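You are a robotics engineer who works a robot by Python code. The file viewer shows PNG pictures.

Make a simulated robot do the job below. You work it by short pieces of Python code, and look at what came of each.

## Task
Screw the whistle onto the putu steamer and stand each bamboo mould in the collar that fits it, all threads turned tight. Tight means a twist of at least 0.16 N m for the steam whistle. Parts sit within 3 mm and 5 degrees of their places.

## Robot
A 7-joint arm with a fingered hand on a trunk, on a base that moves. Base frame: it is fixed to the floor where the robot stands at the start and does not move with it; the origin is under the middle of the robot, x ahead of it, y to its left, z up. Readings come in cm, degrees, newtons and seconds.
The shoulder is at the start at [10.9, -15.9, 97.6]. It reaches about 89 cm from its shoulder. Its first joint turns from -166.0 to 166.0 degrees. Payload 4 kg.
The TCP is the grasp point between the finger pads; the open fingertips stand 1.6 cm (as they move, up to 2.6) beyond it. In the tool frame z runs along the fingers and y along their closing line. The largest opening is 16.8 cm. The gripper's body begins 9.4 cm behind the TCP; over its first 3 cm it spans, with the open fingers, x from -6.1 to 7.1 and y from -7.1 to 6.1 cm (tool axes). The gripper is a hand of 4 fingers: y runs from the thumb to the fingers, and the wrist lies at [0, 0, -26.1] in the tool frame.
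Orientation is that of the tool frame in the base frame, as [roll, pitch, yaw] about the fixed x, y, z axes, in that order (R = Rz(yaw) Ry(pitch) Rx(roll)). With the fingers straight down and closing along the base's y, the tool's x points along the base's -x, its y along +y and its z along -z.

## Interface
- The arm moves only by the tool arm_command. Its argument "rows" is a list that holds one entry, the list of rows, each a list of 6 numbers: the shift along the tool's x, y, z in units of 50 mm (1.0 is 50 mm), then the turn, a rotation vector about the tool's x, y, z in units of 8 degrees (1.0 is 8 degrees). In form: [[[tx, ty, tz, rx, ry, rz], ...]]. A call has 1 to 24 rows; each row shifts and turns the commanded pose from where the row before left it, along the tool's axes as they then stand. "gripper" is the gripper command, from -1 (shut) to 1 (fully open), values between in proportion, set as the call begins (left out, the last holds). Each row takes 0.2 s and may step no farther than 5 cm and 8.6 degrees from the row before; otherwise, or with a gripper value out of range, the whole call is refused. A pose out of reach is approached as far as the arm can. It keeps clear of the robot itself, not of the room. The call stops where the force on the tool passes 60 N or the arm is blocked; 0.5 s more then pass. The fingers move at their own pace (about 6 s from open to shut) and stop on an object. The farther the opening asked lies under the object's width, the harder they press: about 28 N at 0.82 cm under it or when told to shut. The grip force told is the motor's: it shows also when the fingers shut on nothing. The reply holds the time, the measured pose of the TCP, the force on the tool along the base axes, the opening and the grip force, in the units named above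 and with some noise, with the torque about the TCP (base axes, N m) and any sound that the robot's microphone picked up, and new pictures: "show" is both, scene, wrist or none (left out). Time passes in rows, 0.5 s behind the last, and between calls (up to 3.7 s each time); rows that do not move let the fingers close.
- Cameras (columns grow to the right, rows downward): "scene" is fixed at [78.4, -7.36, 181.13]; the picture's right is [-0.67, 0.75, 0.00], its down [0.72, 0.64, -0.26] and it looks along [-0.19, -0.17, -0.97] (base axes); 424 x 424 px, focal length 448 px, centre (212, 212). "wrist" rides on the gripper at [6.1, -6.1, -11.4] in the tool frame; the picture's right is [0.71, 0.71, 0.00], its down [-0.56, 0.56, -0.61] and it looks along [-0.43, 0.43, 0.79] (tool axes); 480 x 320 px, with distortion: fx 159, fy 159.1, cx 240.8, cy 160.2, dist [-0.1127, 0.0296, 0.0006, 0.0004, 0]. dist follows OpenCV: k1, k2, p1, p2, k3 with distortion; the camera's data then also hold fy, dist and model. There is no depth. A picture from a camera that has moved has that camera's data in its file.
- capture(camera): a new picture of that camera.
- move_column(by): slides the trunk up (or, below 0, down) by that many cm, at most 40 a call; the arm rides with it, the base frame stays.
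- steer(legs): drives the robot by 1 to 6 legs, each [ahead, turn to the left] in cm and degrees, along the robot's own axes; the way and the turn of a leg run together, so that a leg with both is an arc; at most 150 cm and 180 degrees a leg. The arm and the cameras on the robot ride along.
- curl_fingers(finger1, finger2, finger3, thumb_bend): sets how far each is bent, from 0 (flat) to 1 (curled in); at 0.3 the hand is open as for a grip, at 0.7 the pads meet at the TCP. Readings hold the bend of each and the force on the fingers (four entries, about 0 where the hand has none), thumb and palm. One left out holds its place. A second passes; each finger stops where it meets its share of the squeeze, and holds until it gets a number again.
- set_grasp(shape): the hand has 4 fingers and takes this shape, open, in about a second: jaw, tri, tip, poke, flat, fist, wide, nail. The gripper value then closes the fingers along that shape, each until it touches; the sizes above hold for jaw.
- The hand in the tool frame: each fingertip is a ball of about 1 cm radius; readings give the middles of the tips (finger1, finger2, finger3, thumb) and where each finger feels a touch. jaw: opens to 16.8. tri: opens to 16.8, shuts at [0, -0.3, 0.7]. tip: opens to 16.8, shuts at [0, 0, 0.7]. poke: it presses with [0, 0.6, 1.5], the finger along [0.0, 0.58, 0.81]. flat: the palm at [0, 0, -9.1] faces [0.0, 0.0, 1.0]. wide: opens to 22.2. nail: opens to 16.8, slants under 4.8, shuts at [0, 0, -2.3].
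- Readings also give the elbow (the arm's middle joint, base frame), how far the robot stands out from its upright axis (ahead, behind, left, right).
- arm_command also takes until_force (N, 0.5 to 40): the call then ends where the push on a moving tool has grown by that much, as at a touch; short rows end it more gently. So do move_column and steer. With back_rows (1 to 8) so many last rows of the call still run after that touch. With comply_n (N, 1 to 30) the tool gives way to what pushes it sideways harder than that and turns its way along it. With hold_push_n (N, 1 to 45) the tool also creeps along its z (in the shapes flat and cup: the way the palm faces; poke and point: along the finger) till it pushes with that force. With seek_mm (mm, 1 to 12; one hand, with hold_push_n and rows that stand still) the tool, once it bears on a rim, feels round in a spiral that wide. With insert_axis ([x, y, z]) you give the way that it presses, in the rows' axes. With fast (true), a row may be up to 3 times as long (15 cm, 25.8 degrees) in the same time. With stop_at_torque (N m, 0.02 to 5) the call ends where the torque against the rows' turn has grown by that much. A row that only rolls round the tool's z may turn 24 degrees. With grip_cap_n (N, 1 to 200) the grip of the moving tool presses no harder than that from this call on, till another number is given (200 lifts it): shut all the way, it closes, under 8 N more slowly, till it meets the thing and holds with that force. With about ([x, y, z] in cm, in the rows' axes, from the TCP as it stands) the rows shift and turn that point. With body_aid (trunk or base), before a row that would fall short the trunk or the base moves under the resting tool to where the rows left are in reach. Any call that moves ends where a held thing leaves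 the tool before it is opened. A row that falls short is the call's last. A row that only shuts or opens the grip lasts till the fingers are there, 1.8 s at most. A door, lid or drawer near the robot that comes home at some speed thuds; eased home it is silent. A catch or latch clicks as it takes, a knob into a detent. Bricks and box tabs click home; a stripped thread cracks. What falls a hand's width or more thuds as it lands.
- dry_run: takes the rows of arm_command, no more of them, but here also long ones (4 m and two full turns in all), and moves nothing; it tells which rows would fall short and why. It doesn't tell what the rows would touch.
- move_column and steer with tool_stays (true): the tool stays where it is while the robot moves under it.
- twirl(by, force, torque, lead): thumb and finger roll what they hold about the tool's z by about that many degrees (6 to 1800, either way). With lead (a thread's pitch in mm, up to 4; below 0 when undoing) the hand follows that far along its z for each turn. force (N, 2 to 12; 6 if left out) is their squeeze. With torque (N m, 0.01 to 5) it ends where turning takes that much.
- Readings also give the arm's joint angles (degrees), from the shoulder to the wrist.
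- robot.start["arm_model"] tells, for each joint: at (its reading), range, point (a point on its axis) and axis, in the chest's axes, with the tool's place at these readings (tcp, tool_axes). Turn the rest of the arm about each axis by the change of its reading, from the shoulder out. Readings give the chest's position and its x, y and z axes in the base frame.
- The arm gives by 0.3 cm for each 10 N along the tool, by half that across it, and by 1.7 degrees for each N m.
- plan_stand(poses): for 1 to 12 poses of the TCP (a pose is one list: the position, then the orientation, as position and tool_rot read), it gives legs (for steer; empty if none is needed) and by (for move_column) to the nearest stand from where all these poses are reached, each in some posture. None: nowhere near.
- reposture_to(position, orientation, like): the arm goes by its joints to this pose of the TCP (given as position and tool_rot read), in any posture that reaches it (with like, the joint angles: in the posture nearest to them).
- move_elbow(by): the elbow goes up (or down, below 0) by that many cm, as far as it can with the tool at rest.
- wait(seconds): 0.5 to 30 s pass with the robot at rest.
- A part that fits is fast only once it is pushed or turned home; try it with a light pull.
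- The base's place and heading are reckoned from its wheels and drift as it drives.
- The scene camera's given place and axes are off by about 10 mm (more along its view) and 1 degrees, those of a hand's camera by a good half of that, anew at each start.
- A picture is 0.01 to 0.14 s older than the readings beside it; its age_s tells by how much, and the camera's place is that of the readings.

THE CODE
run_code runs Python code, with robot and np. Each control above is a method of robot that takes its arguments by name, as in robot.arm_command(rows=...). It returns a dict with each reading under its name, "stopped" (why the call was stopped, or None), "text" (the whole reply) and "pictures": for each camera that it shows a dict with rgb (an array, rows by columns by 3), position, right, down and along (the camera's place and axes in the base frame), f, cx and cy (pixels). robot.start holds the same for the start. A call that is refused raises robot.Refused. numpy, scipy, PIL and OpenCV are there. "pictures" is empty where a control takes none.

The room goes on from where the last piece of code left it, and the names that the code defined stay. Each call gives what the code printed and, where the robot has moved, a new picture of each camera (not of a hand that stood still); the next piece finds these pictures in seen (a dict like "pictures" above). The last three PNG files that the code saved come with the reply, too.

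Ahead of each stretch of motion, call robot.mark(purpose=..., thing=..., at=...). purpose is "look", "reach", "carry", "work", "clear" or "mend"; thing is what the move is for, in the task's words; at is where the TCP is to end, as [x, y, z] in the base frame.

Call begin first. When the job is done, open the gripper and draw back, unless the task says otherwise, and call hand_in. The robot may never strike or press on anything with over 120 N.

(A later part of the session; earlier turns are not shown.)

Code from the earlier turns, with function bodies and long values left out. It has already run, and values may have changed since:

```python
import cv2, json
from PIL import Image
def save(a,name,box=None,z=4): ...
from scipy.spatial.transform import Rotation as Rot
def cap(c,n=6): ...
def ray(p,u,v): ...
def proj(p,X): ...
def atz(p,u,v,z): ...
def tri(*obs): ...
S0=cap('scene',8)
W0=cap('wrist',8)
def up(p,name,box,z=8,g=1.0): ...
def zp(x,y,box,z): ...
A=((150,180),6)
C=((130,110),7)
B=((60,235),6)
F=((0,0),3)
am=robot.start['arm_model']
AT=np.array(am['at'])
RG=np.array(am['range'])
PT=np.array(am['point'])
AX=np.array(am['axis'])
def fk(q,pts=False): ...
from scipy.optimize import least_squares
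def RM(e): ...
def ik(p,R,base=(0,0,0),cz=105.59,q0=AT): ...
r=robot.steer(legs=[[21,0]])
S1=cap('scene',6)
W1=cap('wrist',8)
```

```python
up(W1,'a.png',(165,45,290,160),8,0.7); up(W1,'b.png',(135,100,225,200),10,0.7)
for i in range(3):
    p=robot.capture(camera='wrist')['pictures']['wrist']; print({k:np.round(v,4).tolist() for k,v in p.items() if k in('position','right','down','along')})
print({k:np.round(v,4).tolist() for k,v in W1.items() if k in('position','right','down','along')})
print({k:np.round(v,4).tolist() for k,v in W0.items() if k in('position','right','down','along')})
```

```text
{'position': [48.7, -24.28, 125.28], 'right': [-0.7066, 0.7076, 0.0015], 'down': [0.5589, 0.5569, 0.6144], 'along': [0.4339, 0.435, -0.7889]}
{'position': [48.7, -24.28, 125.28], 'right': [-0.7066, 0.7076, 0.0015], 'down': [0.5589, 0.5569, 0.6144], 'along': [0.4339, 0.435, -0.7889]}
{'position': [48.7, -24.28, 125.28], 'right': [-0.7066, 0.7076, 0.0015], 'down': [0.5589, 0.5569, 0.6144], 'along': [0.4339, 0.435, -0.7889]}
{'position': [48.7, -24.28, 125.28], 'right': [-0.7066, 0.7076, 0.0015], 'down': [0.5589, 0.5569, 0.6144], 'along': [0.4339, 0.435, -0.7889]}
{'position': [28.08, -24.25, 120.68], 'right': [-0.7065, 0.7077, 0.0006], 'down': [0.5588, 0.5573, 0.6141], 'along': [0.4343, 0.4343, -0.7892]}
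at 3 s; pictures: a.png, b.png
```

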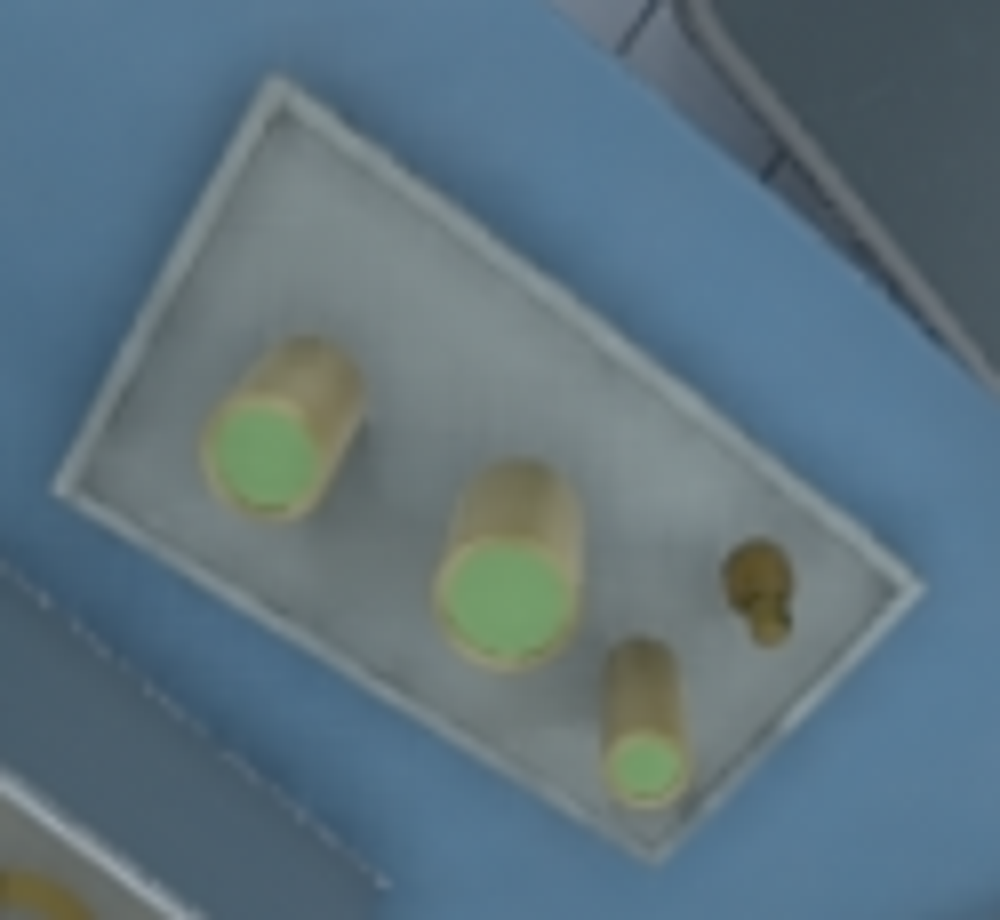

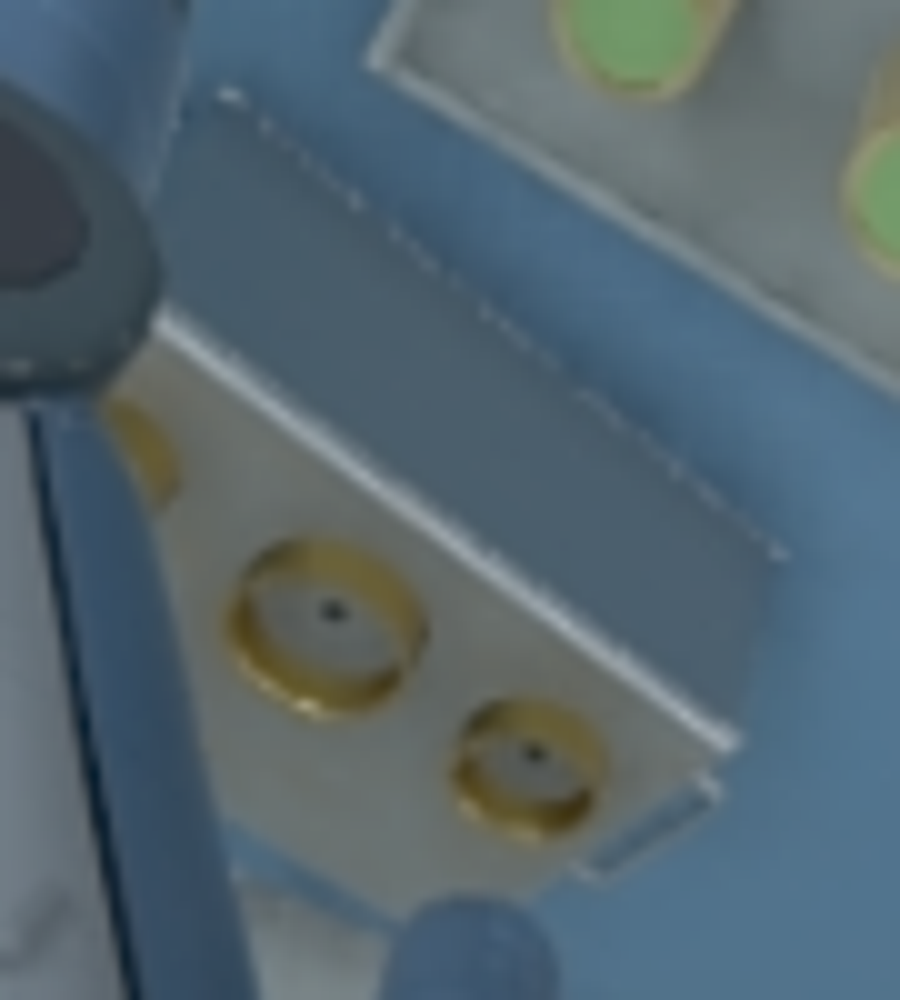

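```python
def green(p,uv):
    a=p['rgb']; g=(a[...,1]-a[...,0])/(a[...,1]+a[...,0]+1); gb=(a[...,1]-a[...,2])/(a[...,1]+a[...,2]+1)
    z=4; G=cv2.resize(np.minimum(g,gb),None,fx=z,fy=z,interpolation=cv2.INTER_CUBIC)
    x,y=int((uv[0]+.5)*z),int((uv[1]+.5)*z); th=(G[y,x]-0.06)/2
    n,l=cv2.connectedComponents((G>th).astype(np.uint8)); m=(l==l[y,x]).astype(np.uint8)
    c=max(cv2.findContours(m,cv2.RETR_EXTERNAL,cv2.CHAIN_APPROX_NONE)[0],key=len)[:,0,:]
    return (c+.5)/z-.5
def circ(P):
    P=np.array(P)[:,:2];s=np.linalg.lstsq(np.c_[2*P,np.ones(len(P))],(P**2).sum(1),rcond=None)[0]
    R=np.sqrt(s[2]+s[0]**2+s[1]**2);return s[:2],R,np.std(np.linalg.norm(P-s[:2],axis=1))
def gcen(p,uv,z=88):
    c=green(p,uv);C_,R,e=circ([atz(p,*q,z) for q in c]);print('  green',C_,round(R,2),round(e,3));return tuple(proj(p,[*C_,z])[0])
def dot(p,uv,r=2.5):
    a=p['rgb'].mean(2);u,v=uv
    for it in range(3):
        Y,X=np.mgrid[:a.shape[0],:a.shape[1]];d=np.hypot(X-u,Y-v);bg=np.median(a[(d>r-.7)&(d<r+.7)])
        w=np.clip(bg-a,0,None)*(d<r);w=np.clip(w-.15*w.max(),0,None);u,v=(w*X).sum()/w.sum(),(w*Y).sum()/w.sum()
    return u,v
V={'S':S0,'W0':W0,'W1':W1};O=[]
def ob(v,n,uv,s=0.4): O.append((v,n,np.array(uv,float),s))
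D=((165,45),8);E=((135,100),10)
for n,a,d in [('big',(504,375),(507,598)),('small',(652,541),(646,768)),('mid',(293,256),(264,457))]:
    ob('S',n,gcen(S0,zp(*a,*A)),.2);ob('W1',n,gcen(W1,zp(*d,*D)),.25)
for n,c in [('big',(354,437)),('small',(487,541))]: ob('W0',n,gcen(W0,zp(*c,*C)),.3)
for n,a,c,d in [('whtop',(755,408),(572,447),(769,630)),('t1',(908,433),(724,375),(927,588)),('t2',(283,44),(155,46),(274,68)),('t3',(681,811),(548,564),(656,866)),('t4',(43,400),None,(50,491))]:
    ob('S',n,zp(*a,*A),.5);ob('W1',n,zp(*d,*D),.5)
    if c: ob('W0',n,zp(*c,*C),.6)
for n,b,e in [('c_small',(386,251),None),('c_big',(540,408),(333,610)),('c_mid',(699,570),(535,752))]:
    ob('S',n,dot(S0,zp(*b,*B),3.5),.15)
    if e: ob('W1',n,zp(*e,*E),.25)
ob('S','k2',zp(899,551,*B),.6);ob('W1','k2',zp(742,748,*E),.7)
def corr(p,d):
    R=np.c_[p['right'],p['down'],p['along']];q=dict(p)
    q['position']=p['position']+R@d[:3];R2=R@Rot.from_rotvec(np.radians(d[3:6])).as_matrix()
    q['right'],q['down'],q['along']=R2.T;return q
PTS={};PRI=[]
def ba(verbose=True):
    global CW,CS,VC
    names=sorted({n for v,n,_,_ in O if sum(o[1]==n for o in O)>1});vs=[v for v in V if v!='S']
    X0=[PTS[n] if n in PTS else tri(*[(V[v],*uv) for v,m,uv,s in O if m==n])[0] for n in names]
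    k=12+6*len(vs)
    def cams(x):
        c={'S':corr(V['S'],x[6:12])}
        for i,v in enumerate(vs): c[v]=corr(V[v],x[:6]+x[12+6*i:18+6*i])
        return c
    def f(x):
        c=cams(x);P=dict(zip(names,x[k:].reshape(-1,3)))
        r=[(proj(c[v],P[n])[0]-uv)/s for v,n,uv,s in O if n in P]
        r+=[x[:6]/[.4,.4,.5,.45,.45,.45],x[6:12]/[.8,.8,1.3,.8,.8,.8]]
        for i,v in enumerate(vs): r.append(x[12+6*i:18+6*i]/([.4,.4,.3,.3,.3,.3] if v=='W0' else [.05,.05,.05,.07,.07,.07]))
        for g in PRI: r.append(np.atleast_1d(g(P,x)))
        return np.concatenate(r)
    s=least_squares(f,np.r_[np.zeros(k),np.ravel(X0)],loss='soft_l1',f_scale=2);x=s.x
    sd=np.sqrt(np.diag(np.linalg.inv(s.jac.T@s.jac)))
    CW,CS=x[:6],x[6:12];VC=cams(x);PTS.update(zip(names,x[k:].reshape(-1,3)))
    if verbose:
        print('CW',CW,sd[:6],'\nCS',CS)
        for i,n in enumerate(names): print(n,PTS[n],sd[k+3*i:k+3*i+3])
        for v,n,uv,sg in O:
            if n in names:
                e=proj(VC[v],PTS[n])[0]-uv
                if np.linalg.norm(e)>2*sg: print('  res',v,n,e)
ba()
```

```text
green [ 61.43 -16.36] 1.9 0.02
  green [ 62.46 -15.01] 1.87 0.032
  green [62.41 -8.65] 1.11 0.023
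  green [63.57 -7.58] 1.08 0.024
  green [ 63.28 -24.8 ] 1.5 0.021
  green [ 64.07 -23.21] 1.49 0.026
  green [ 61.45 -15.21] 1.91 0.052
  green [62.49 -7.92] 1.2 0.046
CW [-0.04 -0.04 -0.15  0.04  0.18 -0.21] [0.38 0.39 0.48 0.41 0.42 0.4 ] 
CS [ 0.18  0.41  0.3  -1.09  0.15  1.45]
big [ 62.83 -14.74  86.76] [0.54 0.53 0.86]
c_big [ 83.68 -19.51  89.28] [0.72 0.56 0.86]
c_mid [ 84.15 -12.02  89.29] [0.72 0.58 0.86]
k2 [79.44 -7.4  89.12] [0.68 0.61 0.91]
mid [ 64.5  -23.25  86.84] [0.55 0.52 0.88]
small [63.98 -7.03 86.66] [0.55 0.58 0.87]
t1 [53.5  -2.21 79.48] [0.56 0.65 1.02]
t2 [ 57.22 -30.33  79.84] [0.55 0.56 1.03]
t3 [69.98 -0.04 79.6 ] [0.64 0.69 1.04]
t4 [ 73.81 -28.09  79.92] [0.66 0.58 1.07]
whtop [57.73 -7.26 85.01] [0.54 0.58 0.91]
at 3 s; pictures: none, as the robot has not moved
```

```python
last=r
def pose(): return np.array(last['position'],float),RM(last['tool_rot'])
def Rd(yaw): return RM([180,0,yaw])
def mkrows(ps,Rs,p0=None,R0=None):
    if p0 is None: p0,R0=pose()
    rows=[]
    for p,R in zip(ps,Rs):
        rows.append(list(R0.T@(np.array(p)-p0)/5)+list(np.degrees(Rot.from_matrix(R0.T@R).as_rotvec())/8));p0,R0=np.array(p),R
    return [[[float(a) for a in w] for w in rows]]
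def path(ctrl,R1,n,ease=True):
    # Bezier from the present pose through control points
    p0,R0=pose();c=[p0]+[np.array(a,float) for a in ctrl];rv=Rot.from_matrix(R0.T@R1).as_rotvec();ps=[];Rs=[]
    for i in range(1,n+1):
        t=i/n
        if ease: t=0.35*t+0.65*(3*t*t-2*t**3)
        q=list(c)
        while len(q)>1: q=[(1-t)*a+t*b for a,b in zip(q,q[1:])]
        ps.append(q[0]);Rs.append(R0@Rot.from_rotvec(rv*t).as_matrix())
    return mkrows(ps,Rs)
def gv(o): return float(o/8.4-1)
def show(r):
    print(' | '.join(l for l in r['text'].split('\n') if not l.startswith(('elbow','stands','chest axes','robot x','shape'))))
def arm(rows,**k):
    global last
    last=robot.arm_command(rows=rows,**k);show(last);return last
rows=path([[57.6,-7.3,105],[57.6,-7.3,93]],Rd(142),18)
print(robot.dry_run(rows=rows)['text'])
robot.mark(purpose='reach',thing='steam whistle',at=[57.6,-7.3,81.5])
arm(rows,gripper=gv(5.2))
W2=cap('wrist',8);up(W2,'a.png',(0,0,480,320),3,0.7)
```

```text
every row is in reach
fingertips at the last pose, as now bent (base frame): [[50.2, -1.4, 92.4], [63.2, 0.2, 92.3], [64.8, -12.9, 92.3], [51.8, -14.5, 92.3]]
time: 8.0 | position: [57.49, -7.23, 92.99] | tool_rot: [179.9, -0.2, 141.7] | ft_force: [0.7, 0.3, 0.3] | moment: [-0.01, 0.01, 0.02] | opening: 5.18 | gripper_force: 0.1 | bend: [0.58, 0.58, 0.58, 0.58] | finger forces: [0.1, 0.0, 0.0, 0.0, 0.0, 0.0] | fingertips: [[3.62, -0.03, 0.69], [0.01, 3.57, 0.67], [-3.43, -0.01, 0.7], [-0.03, -3.57, 0.66]] | joint angles: [71.8, -89.9, 0.6, 132.8, -0.3, 46.6, -33.4] | joints allow a turn about the tool's z of: [200.0, -130.0] | trunk travel left (down, up): [-58.5, 0.5] | chest position: [20.54, -0.01, 110.06]
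at 8 s; pictures: scene, wrist, a.png
```

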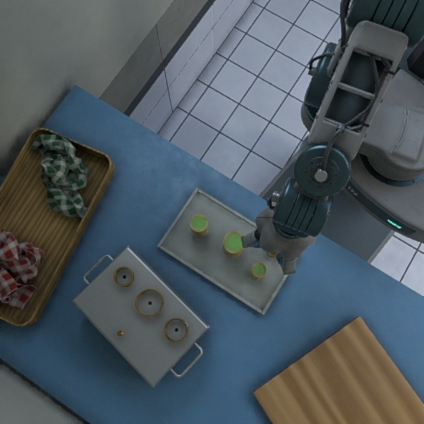

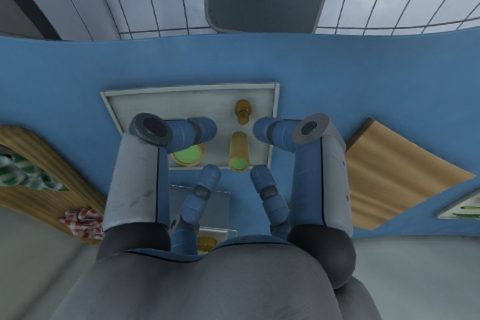

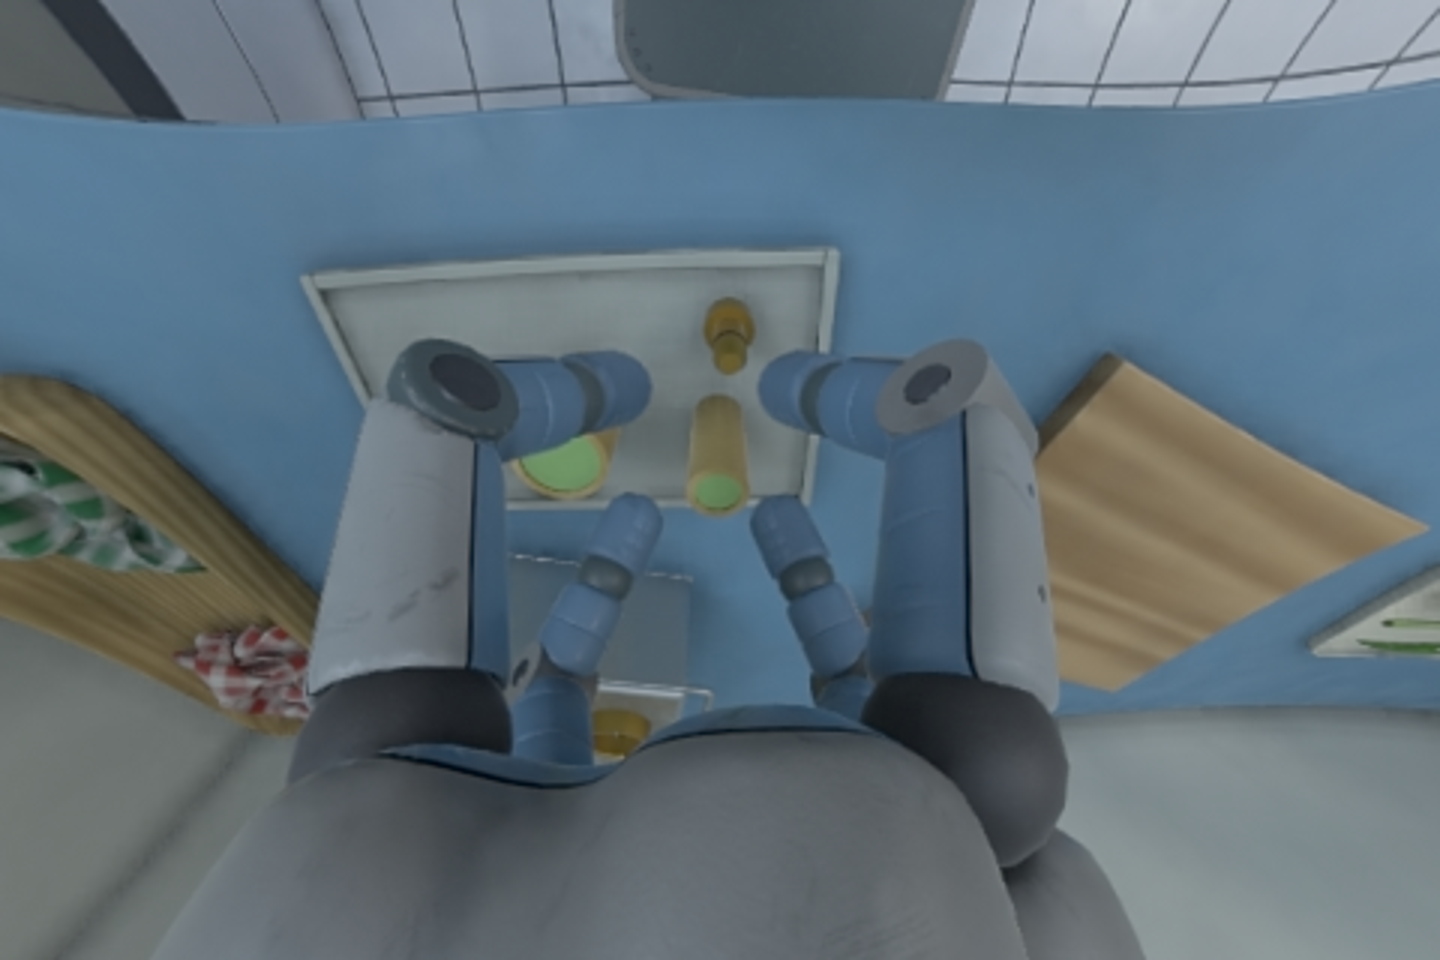

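```python
up(W2,'a.png',(215,72,295,182),9,0.7); up(W2,'b.png',(225,92,261,132),22,0.6)
p,R=pose()
def toolcam(W,p,R):
    q=dict(W);q['position']=R.T@(W['position']-p)
    for k in('right','down','along'): q[k]=R.T@W[k]
    return q
TC=toolcam(W2,p,R);print({k:np.round(TC[k],3).tolist() for k in('position','right','down','along')})
print('tips px*3',(proj(TC,last['fingertips'])+.5)*3)
def plane(c,uv,ax):
    o,d=ray(c,*uv);return o-d*o[ax]/d[ax]
for uv in [(790,385),(820,395),(945,395),(960,730)]: print('f1',plane(TC,zp(*uv,*F),1))
for uv in [(620,385),(590,395),(445,395),(400,730)]: print('th',plane(TC,zp(*uv,*F),0))
up(W2,'c.png',(90,72,290,200),6,0.7)
```

```text
{'position': [6.084, -6.041, -11.399], 'right': [0.707, 0.707, -0.0], 'down': [-0.558, 0.558, -0.614], 'along': [-0.434, 0.435, 0.789]}
tips px*3 [[813.38 385.7 ]
 [796.5  521.18]
 [651.86 518.48]
 [631.73 388.78]]
f1 [2.9 0.  1.8]
f1 [ 3.7  -0.    0.06]
f1 [ 6.15  0.   -3.2 ]
f1 [ 4.07  0.   -8.94]
th [ 0.   -3.94  0.33]
th [ 0.   -4.55 -1.07]
th [ 0.   -6.87 -4.13]
th [ 0.   -4.94 -9.26]
at 8 s; pictures: a.png, b.png, c.png
```

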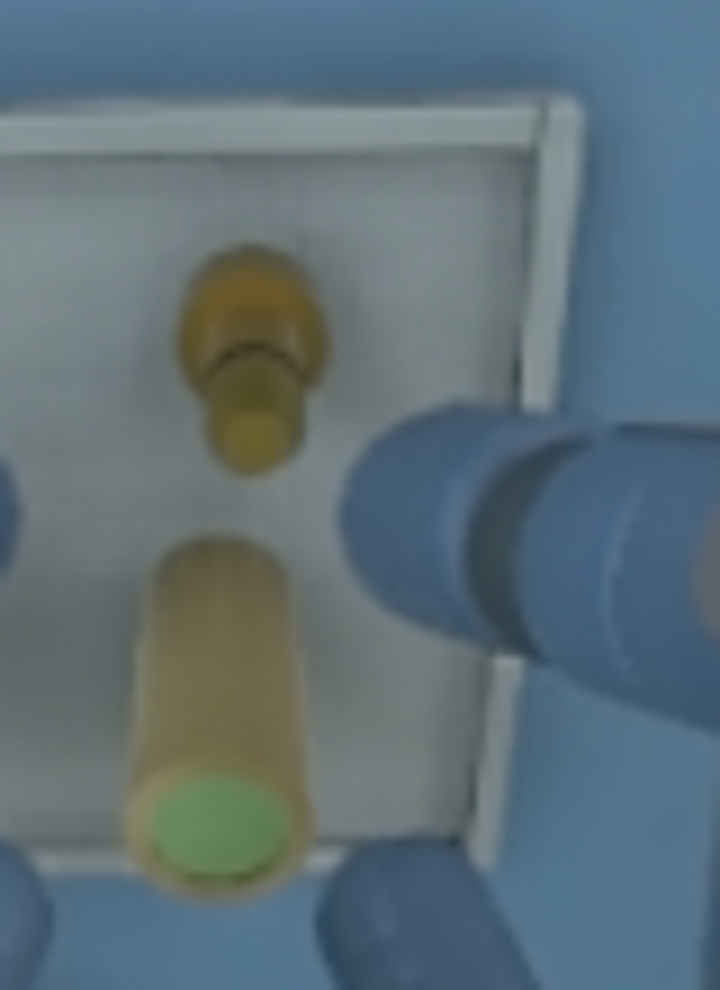

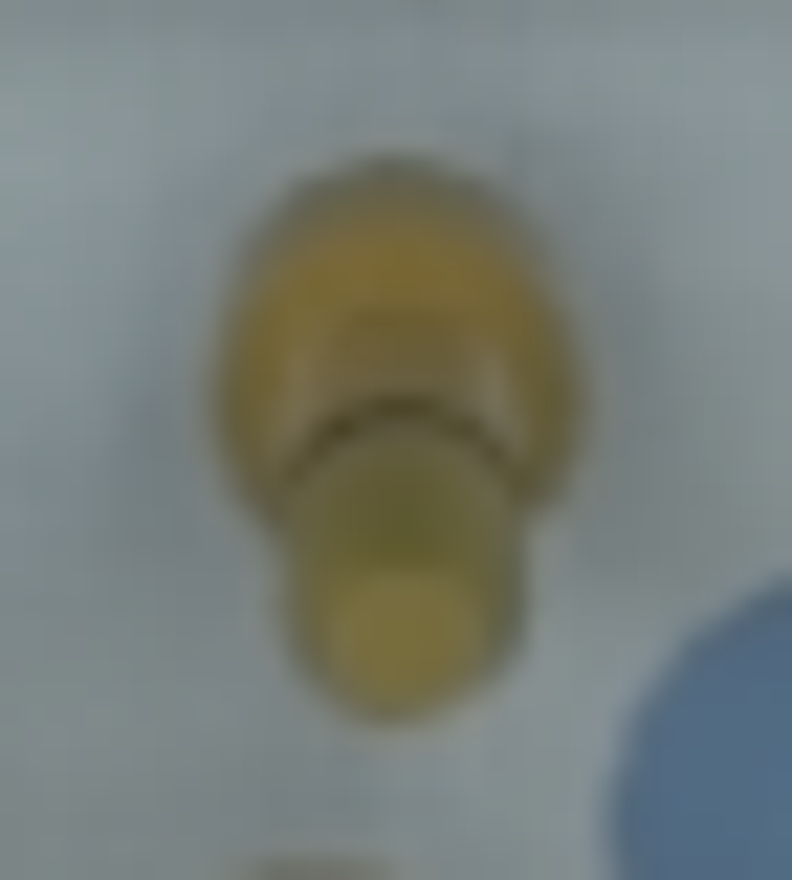

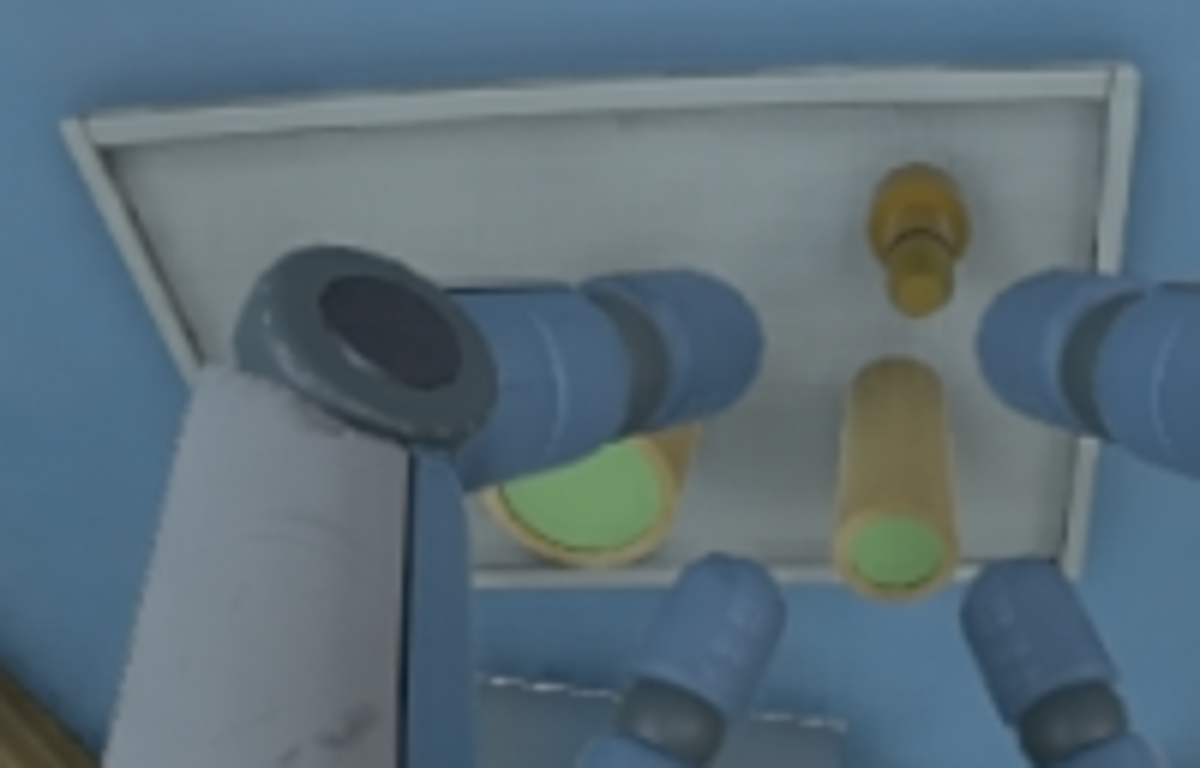

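```python
TC['position']=np.array([6.08,-6.08,-11.42])
V['W2']=W2;G=((90,72),6)
ob('W2','small',gcen(W2,zp(895,550,*G),86.5),.3);ob('W2','whtop',zp(402,648,(225,92),22),.3)
ob('W2','t1',zp(584,104,(215,72),9),.6);ob('W2','t2',zp(61,124,*G),.6);ob('W2','t3',zp(492,868,(215,72),9),.8)
ob('W2','k2',zp(690,693,*F),1.0)
ob('W2','kb',zp(845,724,*G),.8);ob('W1','kb',zp(785,555,*E),.6)
T2=np.array(last['fingertips']);T1=np.array(robot.start['fingertips'])
FT=[(T2[3],zp(763,342,*G)),(T2[3],zp(680,269,*G)),(T2[0],zp(978,342,*G)),(T2[0],zp(1062,269,*G)),(T2[2],zp(785,608,*G)),(T2[2],zp(728,554,*G)),(T2[1],zp(962,612,*G)),(T2[1],zp(1020,558,*G)),
(T1[3],zp(428,196,*F)),(T1[3],zp(478,245,*F)),(T1[0],zp(980,198,*F)),(T1[0],zp(930,247,*F)),(T1[2],zp(547,569,*F)),(T1[2],zp(573,593,*F)),(T1[1],zp(868,570,*F)),(T1[1],zp(843,594,*F))]
def ftd(cw):
    c=corr(TC,cw);o=[]
    for T,uv in FT:
        a,d=ray(c,*uv);o.append(np.linalg.norm(np.cross(T-a,d)))
    return np.array(o)
def ftres(P,x):
    d=ftd(x[:6]);return np.r_[(d-d.mean())/0.07,(d.mean()-1)/0.1]
PRI[:]=[ftres,lambda P,x:np.array([P['t1'][2]-P['t2'][2],P['t1'][2]-P['t3'][2],P['t1'][2]-P['t4'][2],P['c_big'][2]-P['c_mid'][2]])/0.05]
ba();print(ftd(CW),ftd(np.zeros(6)))
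```

```text
green [63.47 -6.74] 1.09 0.017
CW [ 0.41 -0.1  -0.14 -0.2   0.53 -0.31] [0.06 0.08 0.08 0.2  0.2  0.2 ] 
CS [ 0.31  0.38 -0.98 -1.45  0.35  0.96]
big [ 62.79 -13.93  85.95] [0.13 0.09 0.22]
c_big [ 84.12 -18.67  88.51] [0.23 0.14 0.23]
c_mid [ 84.55 -11.03  88.52] [0.23 0.13 0.23]
k2 [79.72 -6.29 88.26] [0.23 0.15 0.27]
kb [79.8  -6.35 77.91] [0.58 0.23 0.63]
mid [ 64.56 -22.61  85.92] [0.14 0.11 0.25]
small [63.91 -6.05 85.86] [0.14 0.08 0.2 ]
t1 [53.16 -1.17 78.75] [0.12 0.12 0.23]
t2 [ 57.25 -29.84  78.76] [0.14 0.17 0.23]
t3 [70.    1.18 78.75] [0.19 0.14 0.23]
t4 [ 74.13 -27.45  78.76] [0.21 0.17 0.23]
whtop [57.59 -6.31 84.36] [0.13 0.08 0.26]
[1.03 1.14 1.02 1.08 0.88 0.91 1.01 0.95 1.03 1.05 0.97 1.02 1.01 1.07
 1.05 1.06] [0.52 1.22 1.55 1.05 0.33 1.09 1.59 1.08 1.   0.64 0.96 1.53 1.18 0.51
 1.22 1.7 ]
at 8 s; pictures: none, as the robot has not moved
```

```python
c=VC['W2']
def rimz(c,uv,xy,rad,near=True):
    o,d=ray(c,*uv);a=d[:2]@d[:2];w=o[:2]-xy[:2];b=2*w@d[:2];cc=w@w-rad**2;s=np.sqrt(b*b-4*a*cc)
    return round(o[2]+d[2]*((-b-s) if near else (-b+s))/(2*a),2)
def siderad(c,uv,xy):
    o,d=ray(c,*uv);n=np.array([-d[1],d[0]])/np.hypot(*d[:2]);t=(xy[:2]-o[:2])@d[:2]/(d[:2]@d[:2]);return round(n@(xy[:2]-o[:2]),2),round(o[2]+t*d[2],2)
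H=((225,92),22);w=PTS['whtop']
for uv in [(208,395),(588,410),(280,585),(528,590),(328,648),(480,648)]: print(siderad(c,zp(*uv,*H),w))
print('bottom',rimz(c,zp(398,153,*H),w,1.4),'nut top',rimz(c,zp(398,225,*H),w,1.4),'tube foot',rimz(c,zp(398,310,*H),w,.8),'slot',rimz(c,zp(398,405,*H),w,.8))
I=((215,72),9);m=PTS['small']
print(siderad(c,zp(124,825,*I),m),siderad(c,zp(312,830,*I),m),siderad(c,zp(148,590,*I),m),siderad(c,zp(293,590,*I),m))
print('mould bottom',rimz(c,zp(220,534,*I),m,1.6),'top near',rimz(c,zp(220,757,*I),m,1.6),'far',rimz(c,zp(220,903,*I),m,1.6,False))
c=VC['W1'];print('W1 bottoms',rimz(c,zp(640,637,*D),m,1.6),rimz(c,zp(522,458,*D),PTS['big'],2.4),rimz(c,zp(757,538,*D),w,1.4))
c=VC['W0'];print('W0 bottoms',rimz(c,zp(265,378,(190,150),20),m,1.6),rimz(c,zp(485,200,(190,150),20),w,1.4))
def overlay(c,name,box,z,circs,g=.7):
    a=np.clip(255*(c['rgb']/255.)**g,0,255).astype(np.uint8);im=np.array(Image.fromarray(a).crop(box).resize(((box[2]-box[0])*z,(box[3]-box[1])*z),Image.BICUBIC))
    t=np.linspace(0,2*np.pi,48,endpoint=False)
    for x,y,zz,r in circs:
        for u,v in proj(c,np.c_[x+r*np.cos(t),y+r*np.sin(t),zz+0*t]): cv2.circle(im,(int(round((u+.5-box[0])*z-.5)),int(round((v+.5-box[1])*z-.5))),1,(255,0,0),-1)
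    Image.fromarray(im).save(name)
cs=[(*w[:2],78.1,1.4),(*w[:2],80.2,1.4),(*w[:2],83.7,.8),(*w[:2],84.36,.5),(*m[:2],78.1,1.6),(*m[:2],86,1.6)]
overlay(VC['W2'],'a.png',(220,92,266,178),11,cs);overlay(VC['W0'],'b.png',(190,150,230,195),20,cs);overlay(VC['W1'],'c.png',(232,105,272,150),20,cs)
```

```text
(np.float64(1.3), np.float64(80.35))
(np.float64(-1.37), np.float64(81.06))
(np.float64(0.75), np.float64(83.49))
(np.float64(-0.81), np.float64(83.78))
(np.float64(0.45), np.float64(84.4))
(np.float64(-0.48), np.float64(84.51))
bottom 78.88 nut top 80.55 tube foot 80.53 slot 82.38
(np.float64(1.62), np.float64(85.89)) (np.float64(-1.53), np.float64(85.99)) (np.float64(1.55), np.float64(78.01)) (np.float64(-1.53), np.float64(77.99))
mould bottom 78.24 top near 85.91 far 85.86
W1 bottoms 78.32 78.15 78.98
W0 bottoms 78.35 78.88
at 8 s; pictures: a.png, b.png, c.png
```

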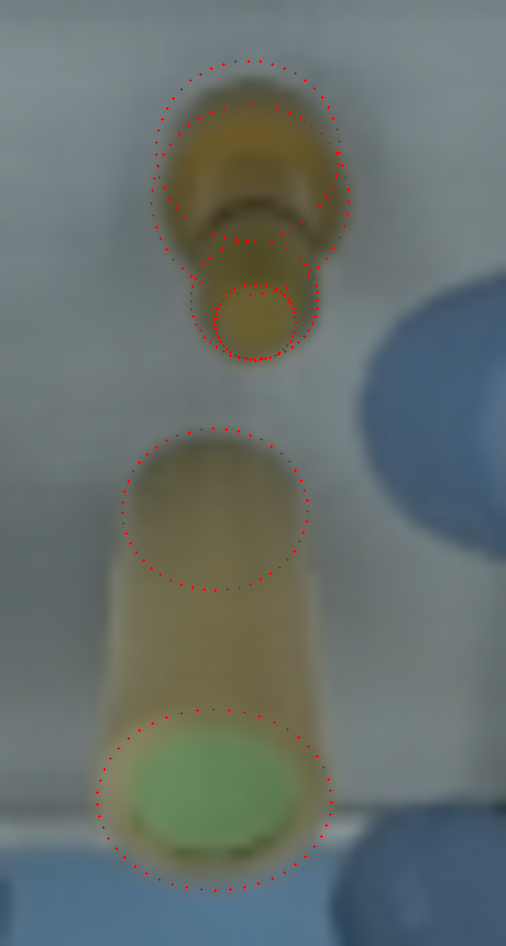

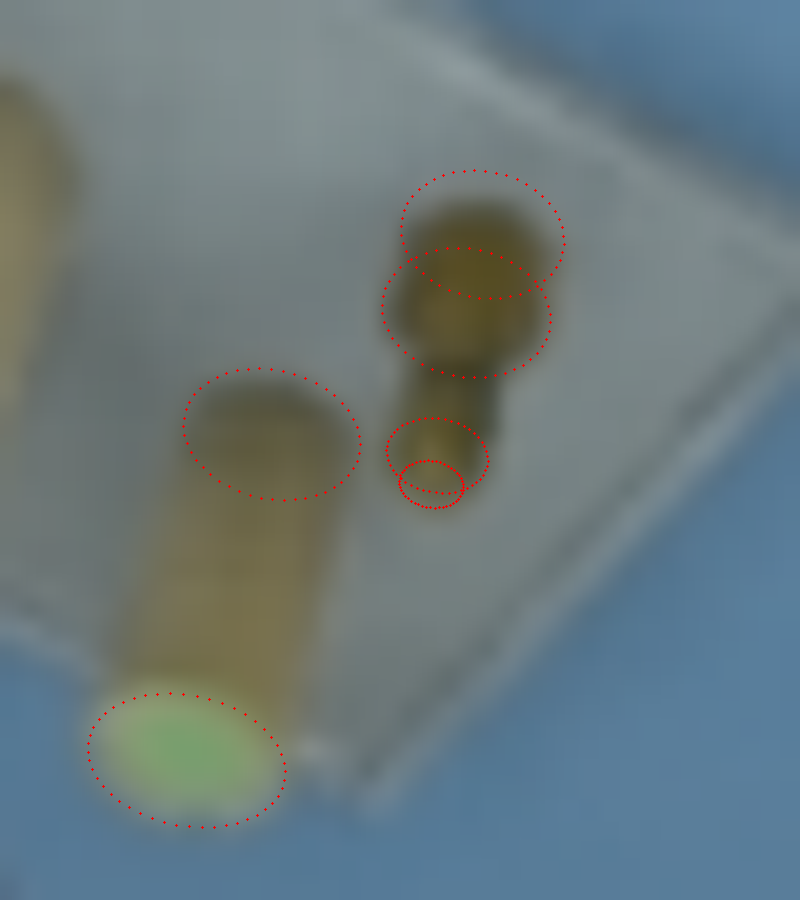

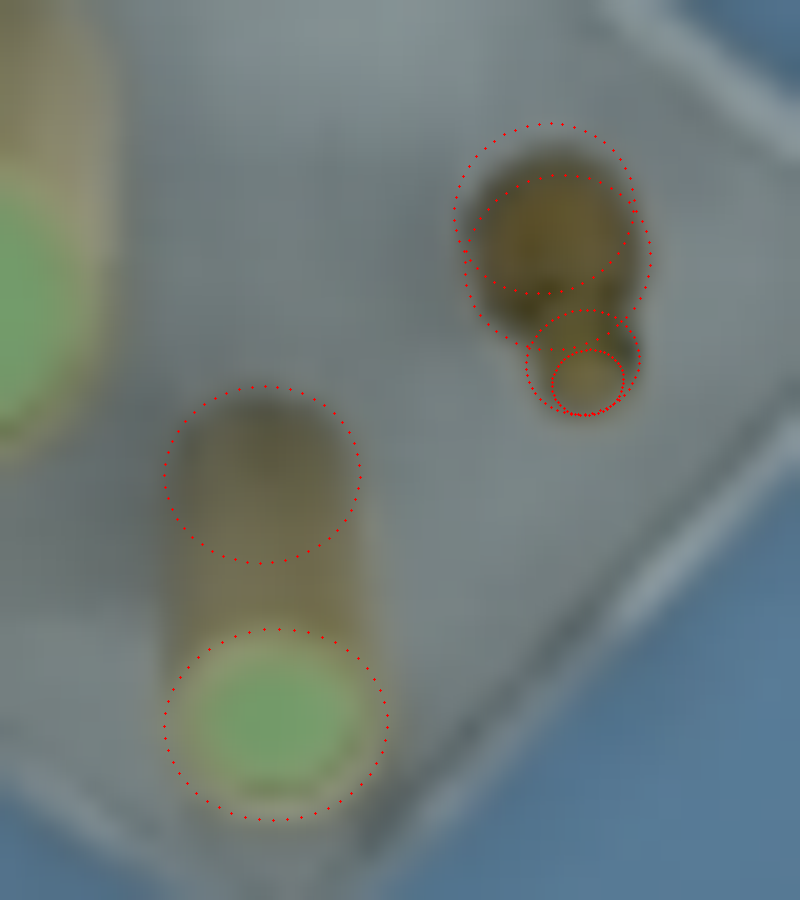

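```python
robot.mark(purpose='reach',thing='steam whistle',at=[57.6,-6.3,80.4])
arm(path([[57.6,-6.3,89],[57.6,-6.3,84.8]],Rd(150),8),gripper=gv(3.7))
W3=cap('wrist',8);up(W3,'a.png',(120,80,360,260),5,0.7)
overlay(corr(W3,CW),'b.png',(205,105,275,235),8,[(*w[:2],78.1,1.3),(*w[:2],80.3,1.3),(*w[:2],83.7,.8),(*w[:2],84.36,.5),(*m[:2],78.1,1.5),(*m[:2],86,1.5)])
```

```text
time: 10.1 | position: [57.57, -6.39, 84.8] | tool_rot: [179.9, -0.1, 150.2] | ft_force: [0.3, 0.4, 0.7] | moment: [0.03, -0.01, 0.0] | opening: 3.68 | gripper_force: 0.1 | bend: [0.61, 0.61, 0.61, 0.61] | finger forces: [0.0, 0.0, 0.0, 0.0, 0.0, 0.0] | fingertips: [[2.78, -0.01, 0.72], [0.04, 2.8, 0.79], [-2.8, 0.1, 0.58], [0.0, -2.75, 0.72]] | joint angles: [68.9, -89.1, 14.5, 137.6, -0.1, 27.9, -40.0] | joints allow a turn about the tool's z of: [210.0, -130.0] | trunk travel left (down, up): [-58.5, 0.5] | chest position: [20.53, -0.01, 110.05]
at 10 s; pictures: scene, wrist, a.png, b.png
```

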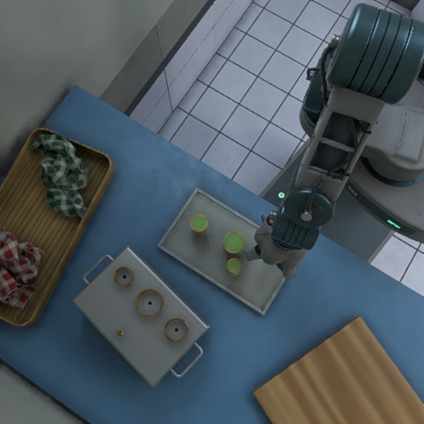

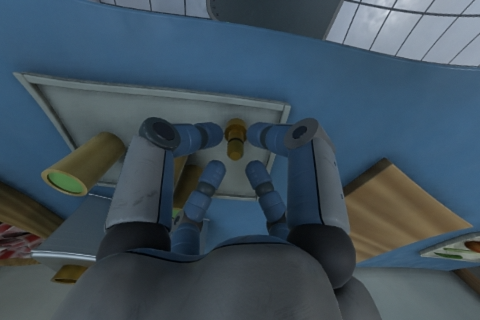

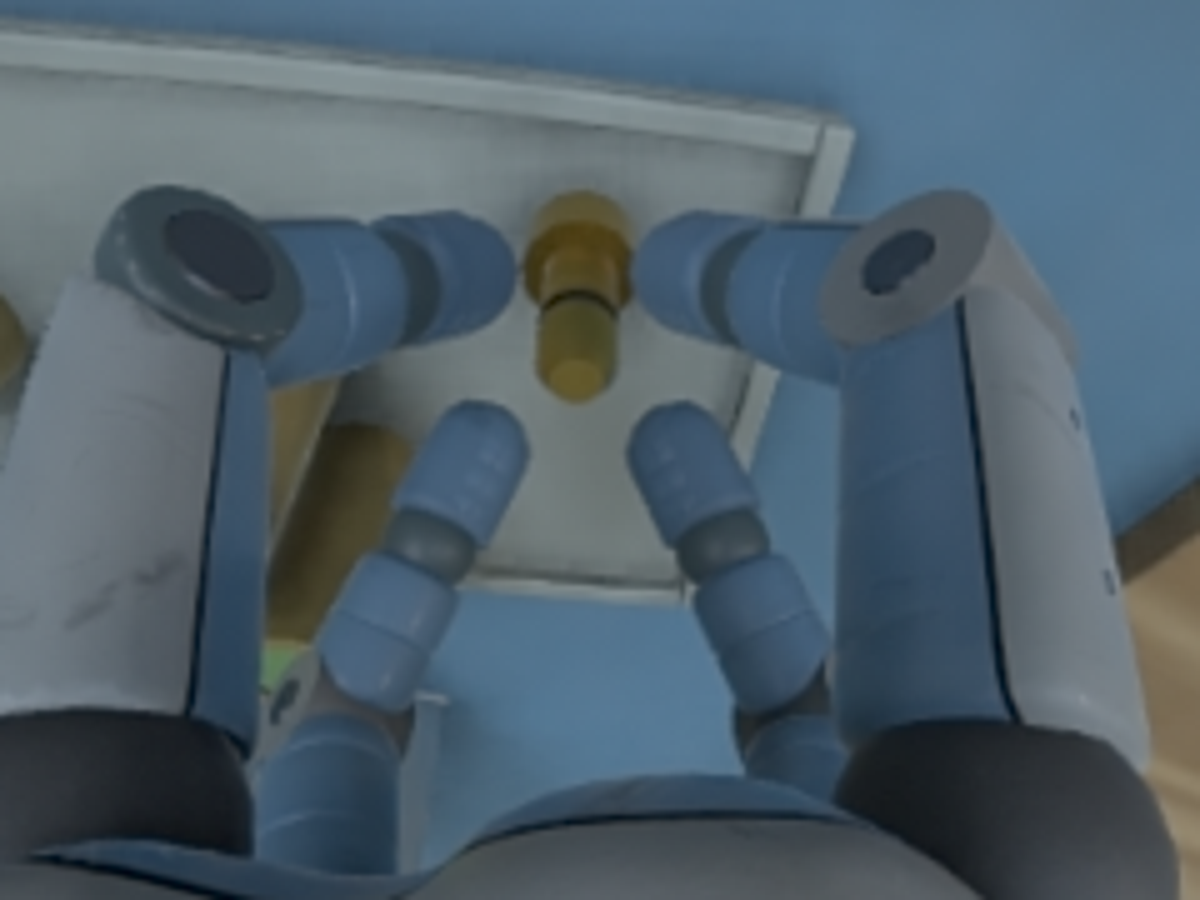

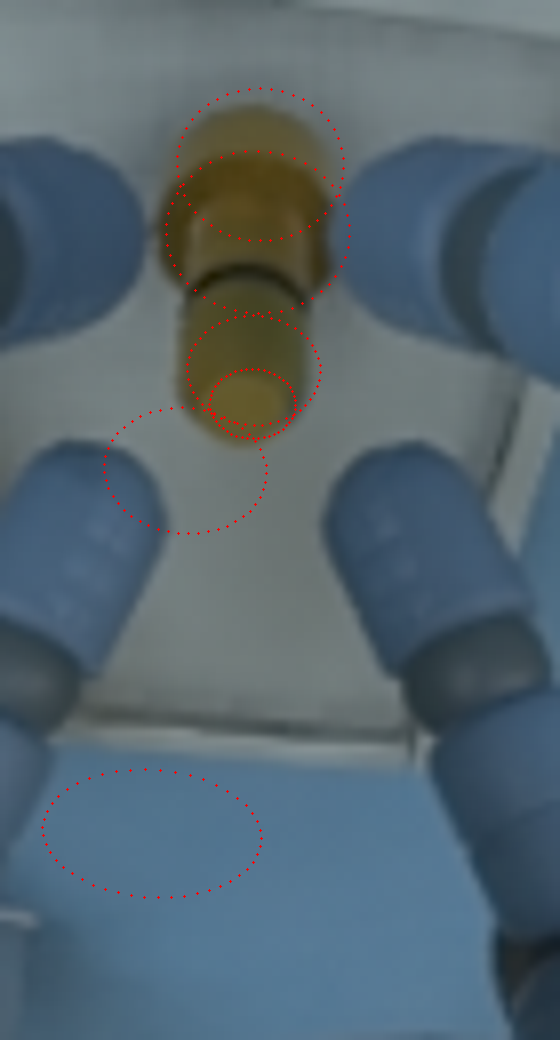

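```python
S3=cap('scene',8);up(S3,'a.png',(150,180,310,320),6,0.7)
d=np.abs(S3['rgb']-S1['rgb']).mean(2);save(np.clip(d*6,0,255),'b.png',None,2)
up(W3,'c.png',(0,40,320,300),4,0.6)
cs=corr(S3,CS)
for n,uv in [('small',(233,266)),('big',(233.5,242)),('mid',(198,222))]:
    print(n,PTS[n]);gcen(cs,uv,85.9)
for n,b in [('c_small',(386,251)),('c_big',(540,408)),('c_mid',(699,570))]: print(np.array(dot(S3,zp(*b,*B),3.5))-dot(S0,zp(*b,*B),3.5))
print(last['text'])
```

```text
small [63.91 -6.05 85.86]
  green [ 66.64 -10.7 ] 1.14 0.02
big [ 62.79 -13.93  85.95]
  green [ 62.81 -13.95] 1.96 0.018
mid [ 64.56 -22.61  85.92]
  green [ 64.57 -22.63] 1.56 0.022
[-0.04  0.05]
[ 0.   -0.01]
[-0.  0.]
time: 10.1
position: [57.57, -6.39, 84.8]
tool_rot: [179.9, -0.1, 150.2]
ft_force: [0.3, 0.4, 0.7]
moment: [0.03, -0.01, 0.0]
opening: 3.68
gripper_force: 0.1
shape: jaw
bend: [0.61, 0.61, 0.61, 0.61]
finger forces: [0.0, 0.0, 0.0, 0.0, 0.0, 0.0]
fingertips: [[2.78, -0.01, 0.72], [0.04, 2.8, 0.79], [-2.8, 0.1, 0.58], [0.0, -2.75, 0.72]]
joint angles: [68.9, -89.1, 14.5, 137.6, -0.1, 27.9, -40.0]
elbow: [42.03, -11.98, 134.72]
joints allow a turn about the tool's z of: [210.0, -130.0]
trunk travel left (down, up): [-58.5, 0.5]
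robot x, y, heading: [20.6, 0.13, 0.1]
stands out: [44.1, 25.5, 26.7, 26.7]
chest position: [20.53, -0.01, 110.05]
chest axes: [[1.0, 0.0, 0.0001], [0.0, 1.0, 0.0001], [-0.0001, -0.0001, 1.0]]
at 10 s; pictures: a.png, b.png, c.png
```

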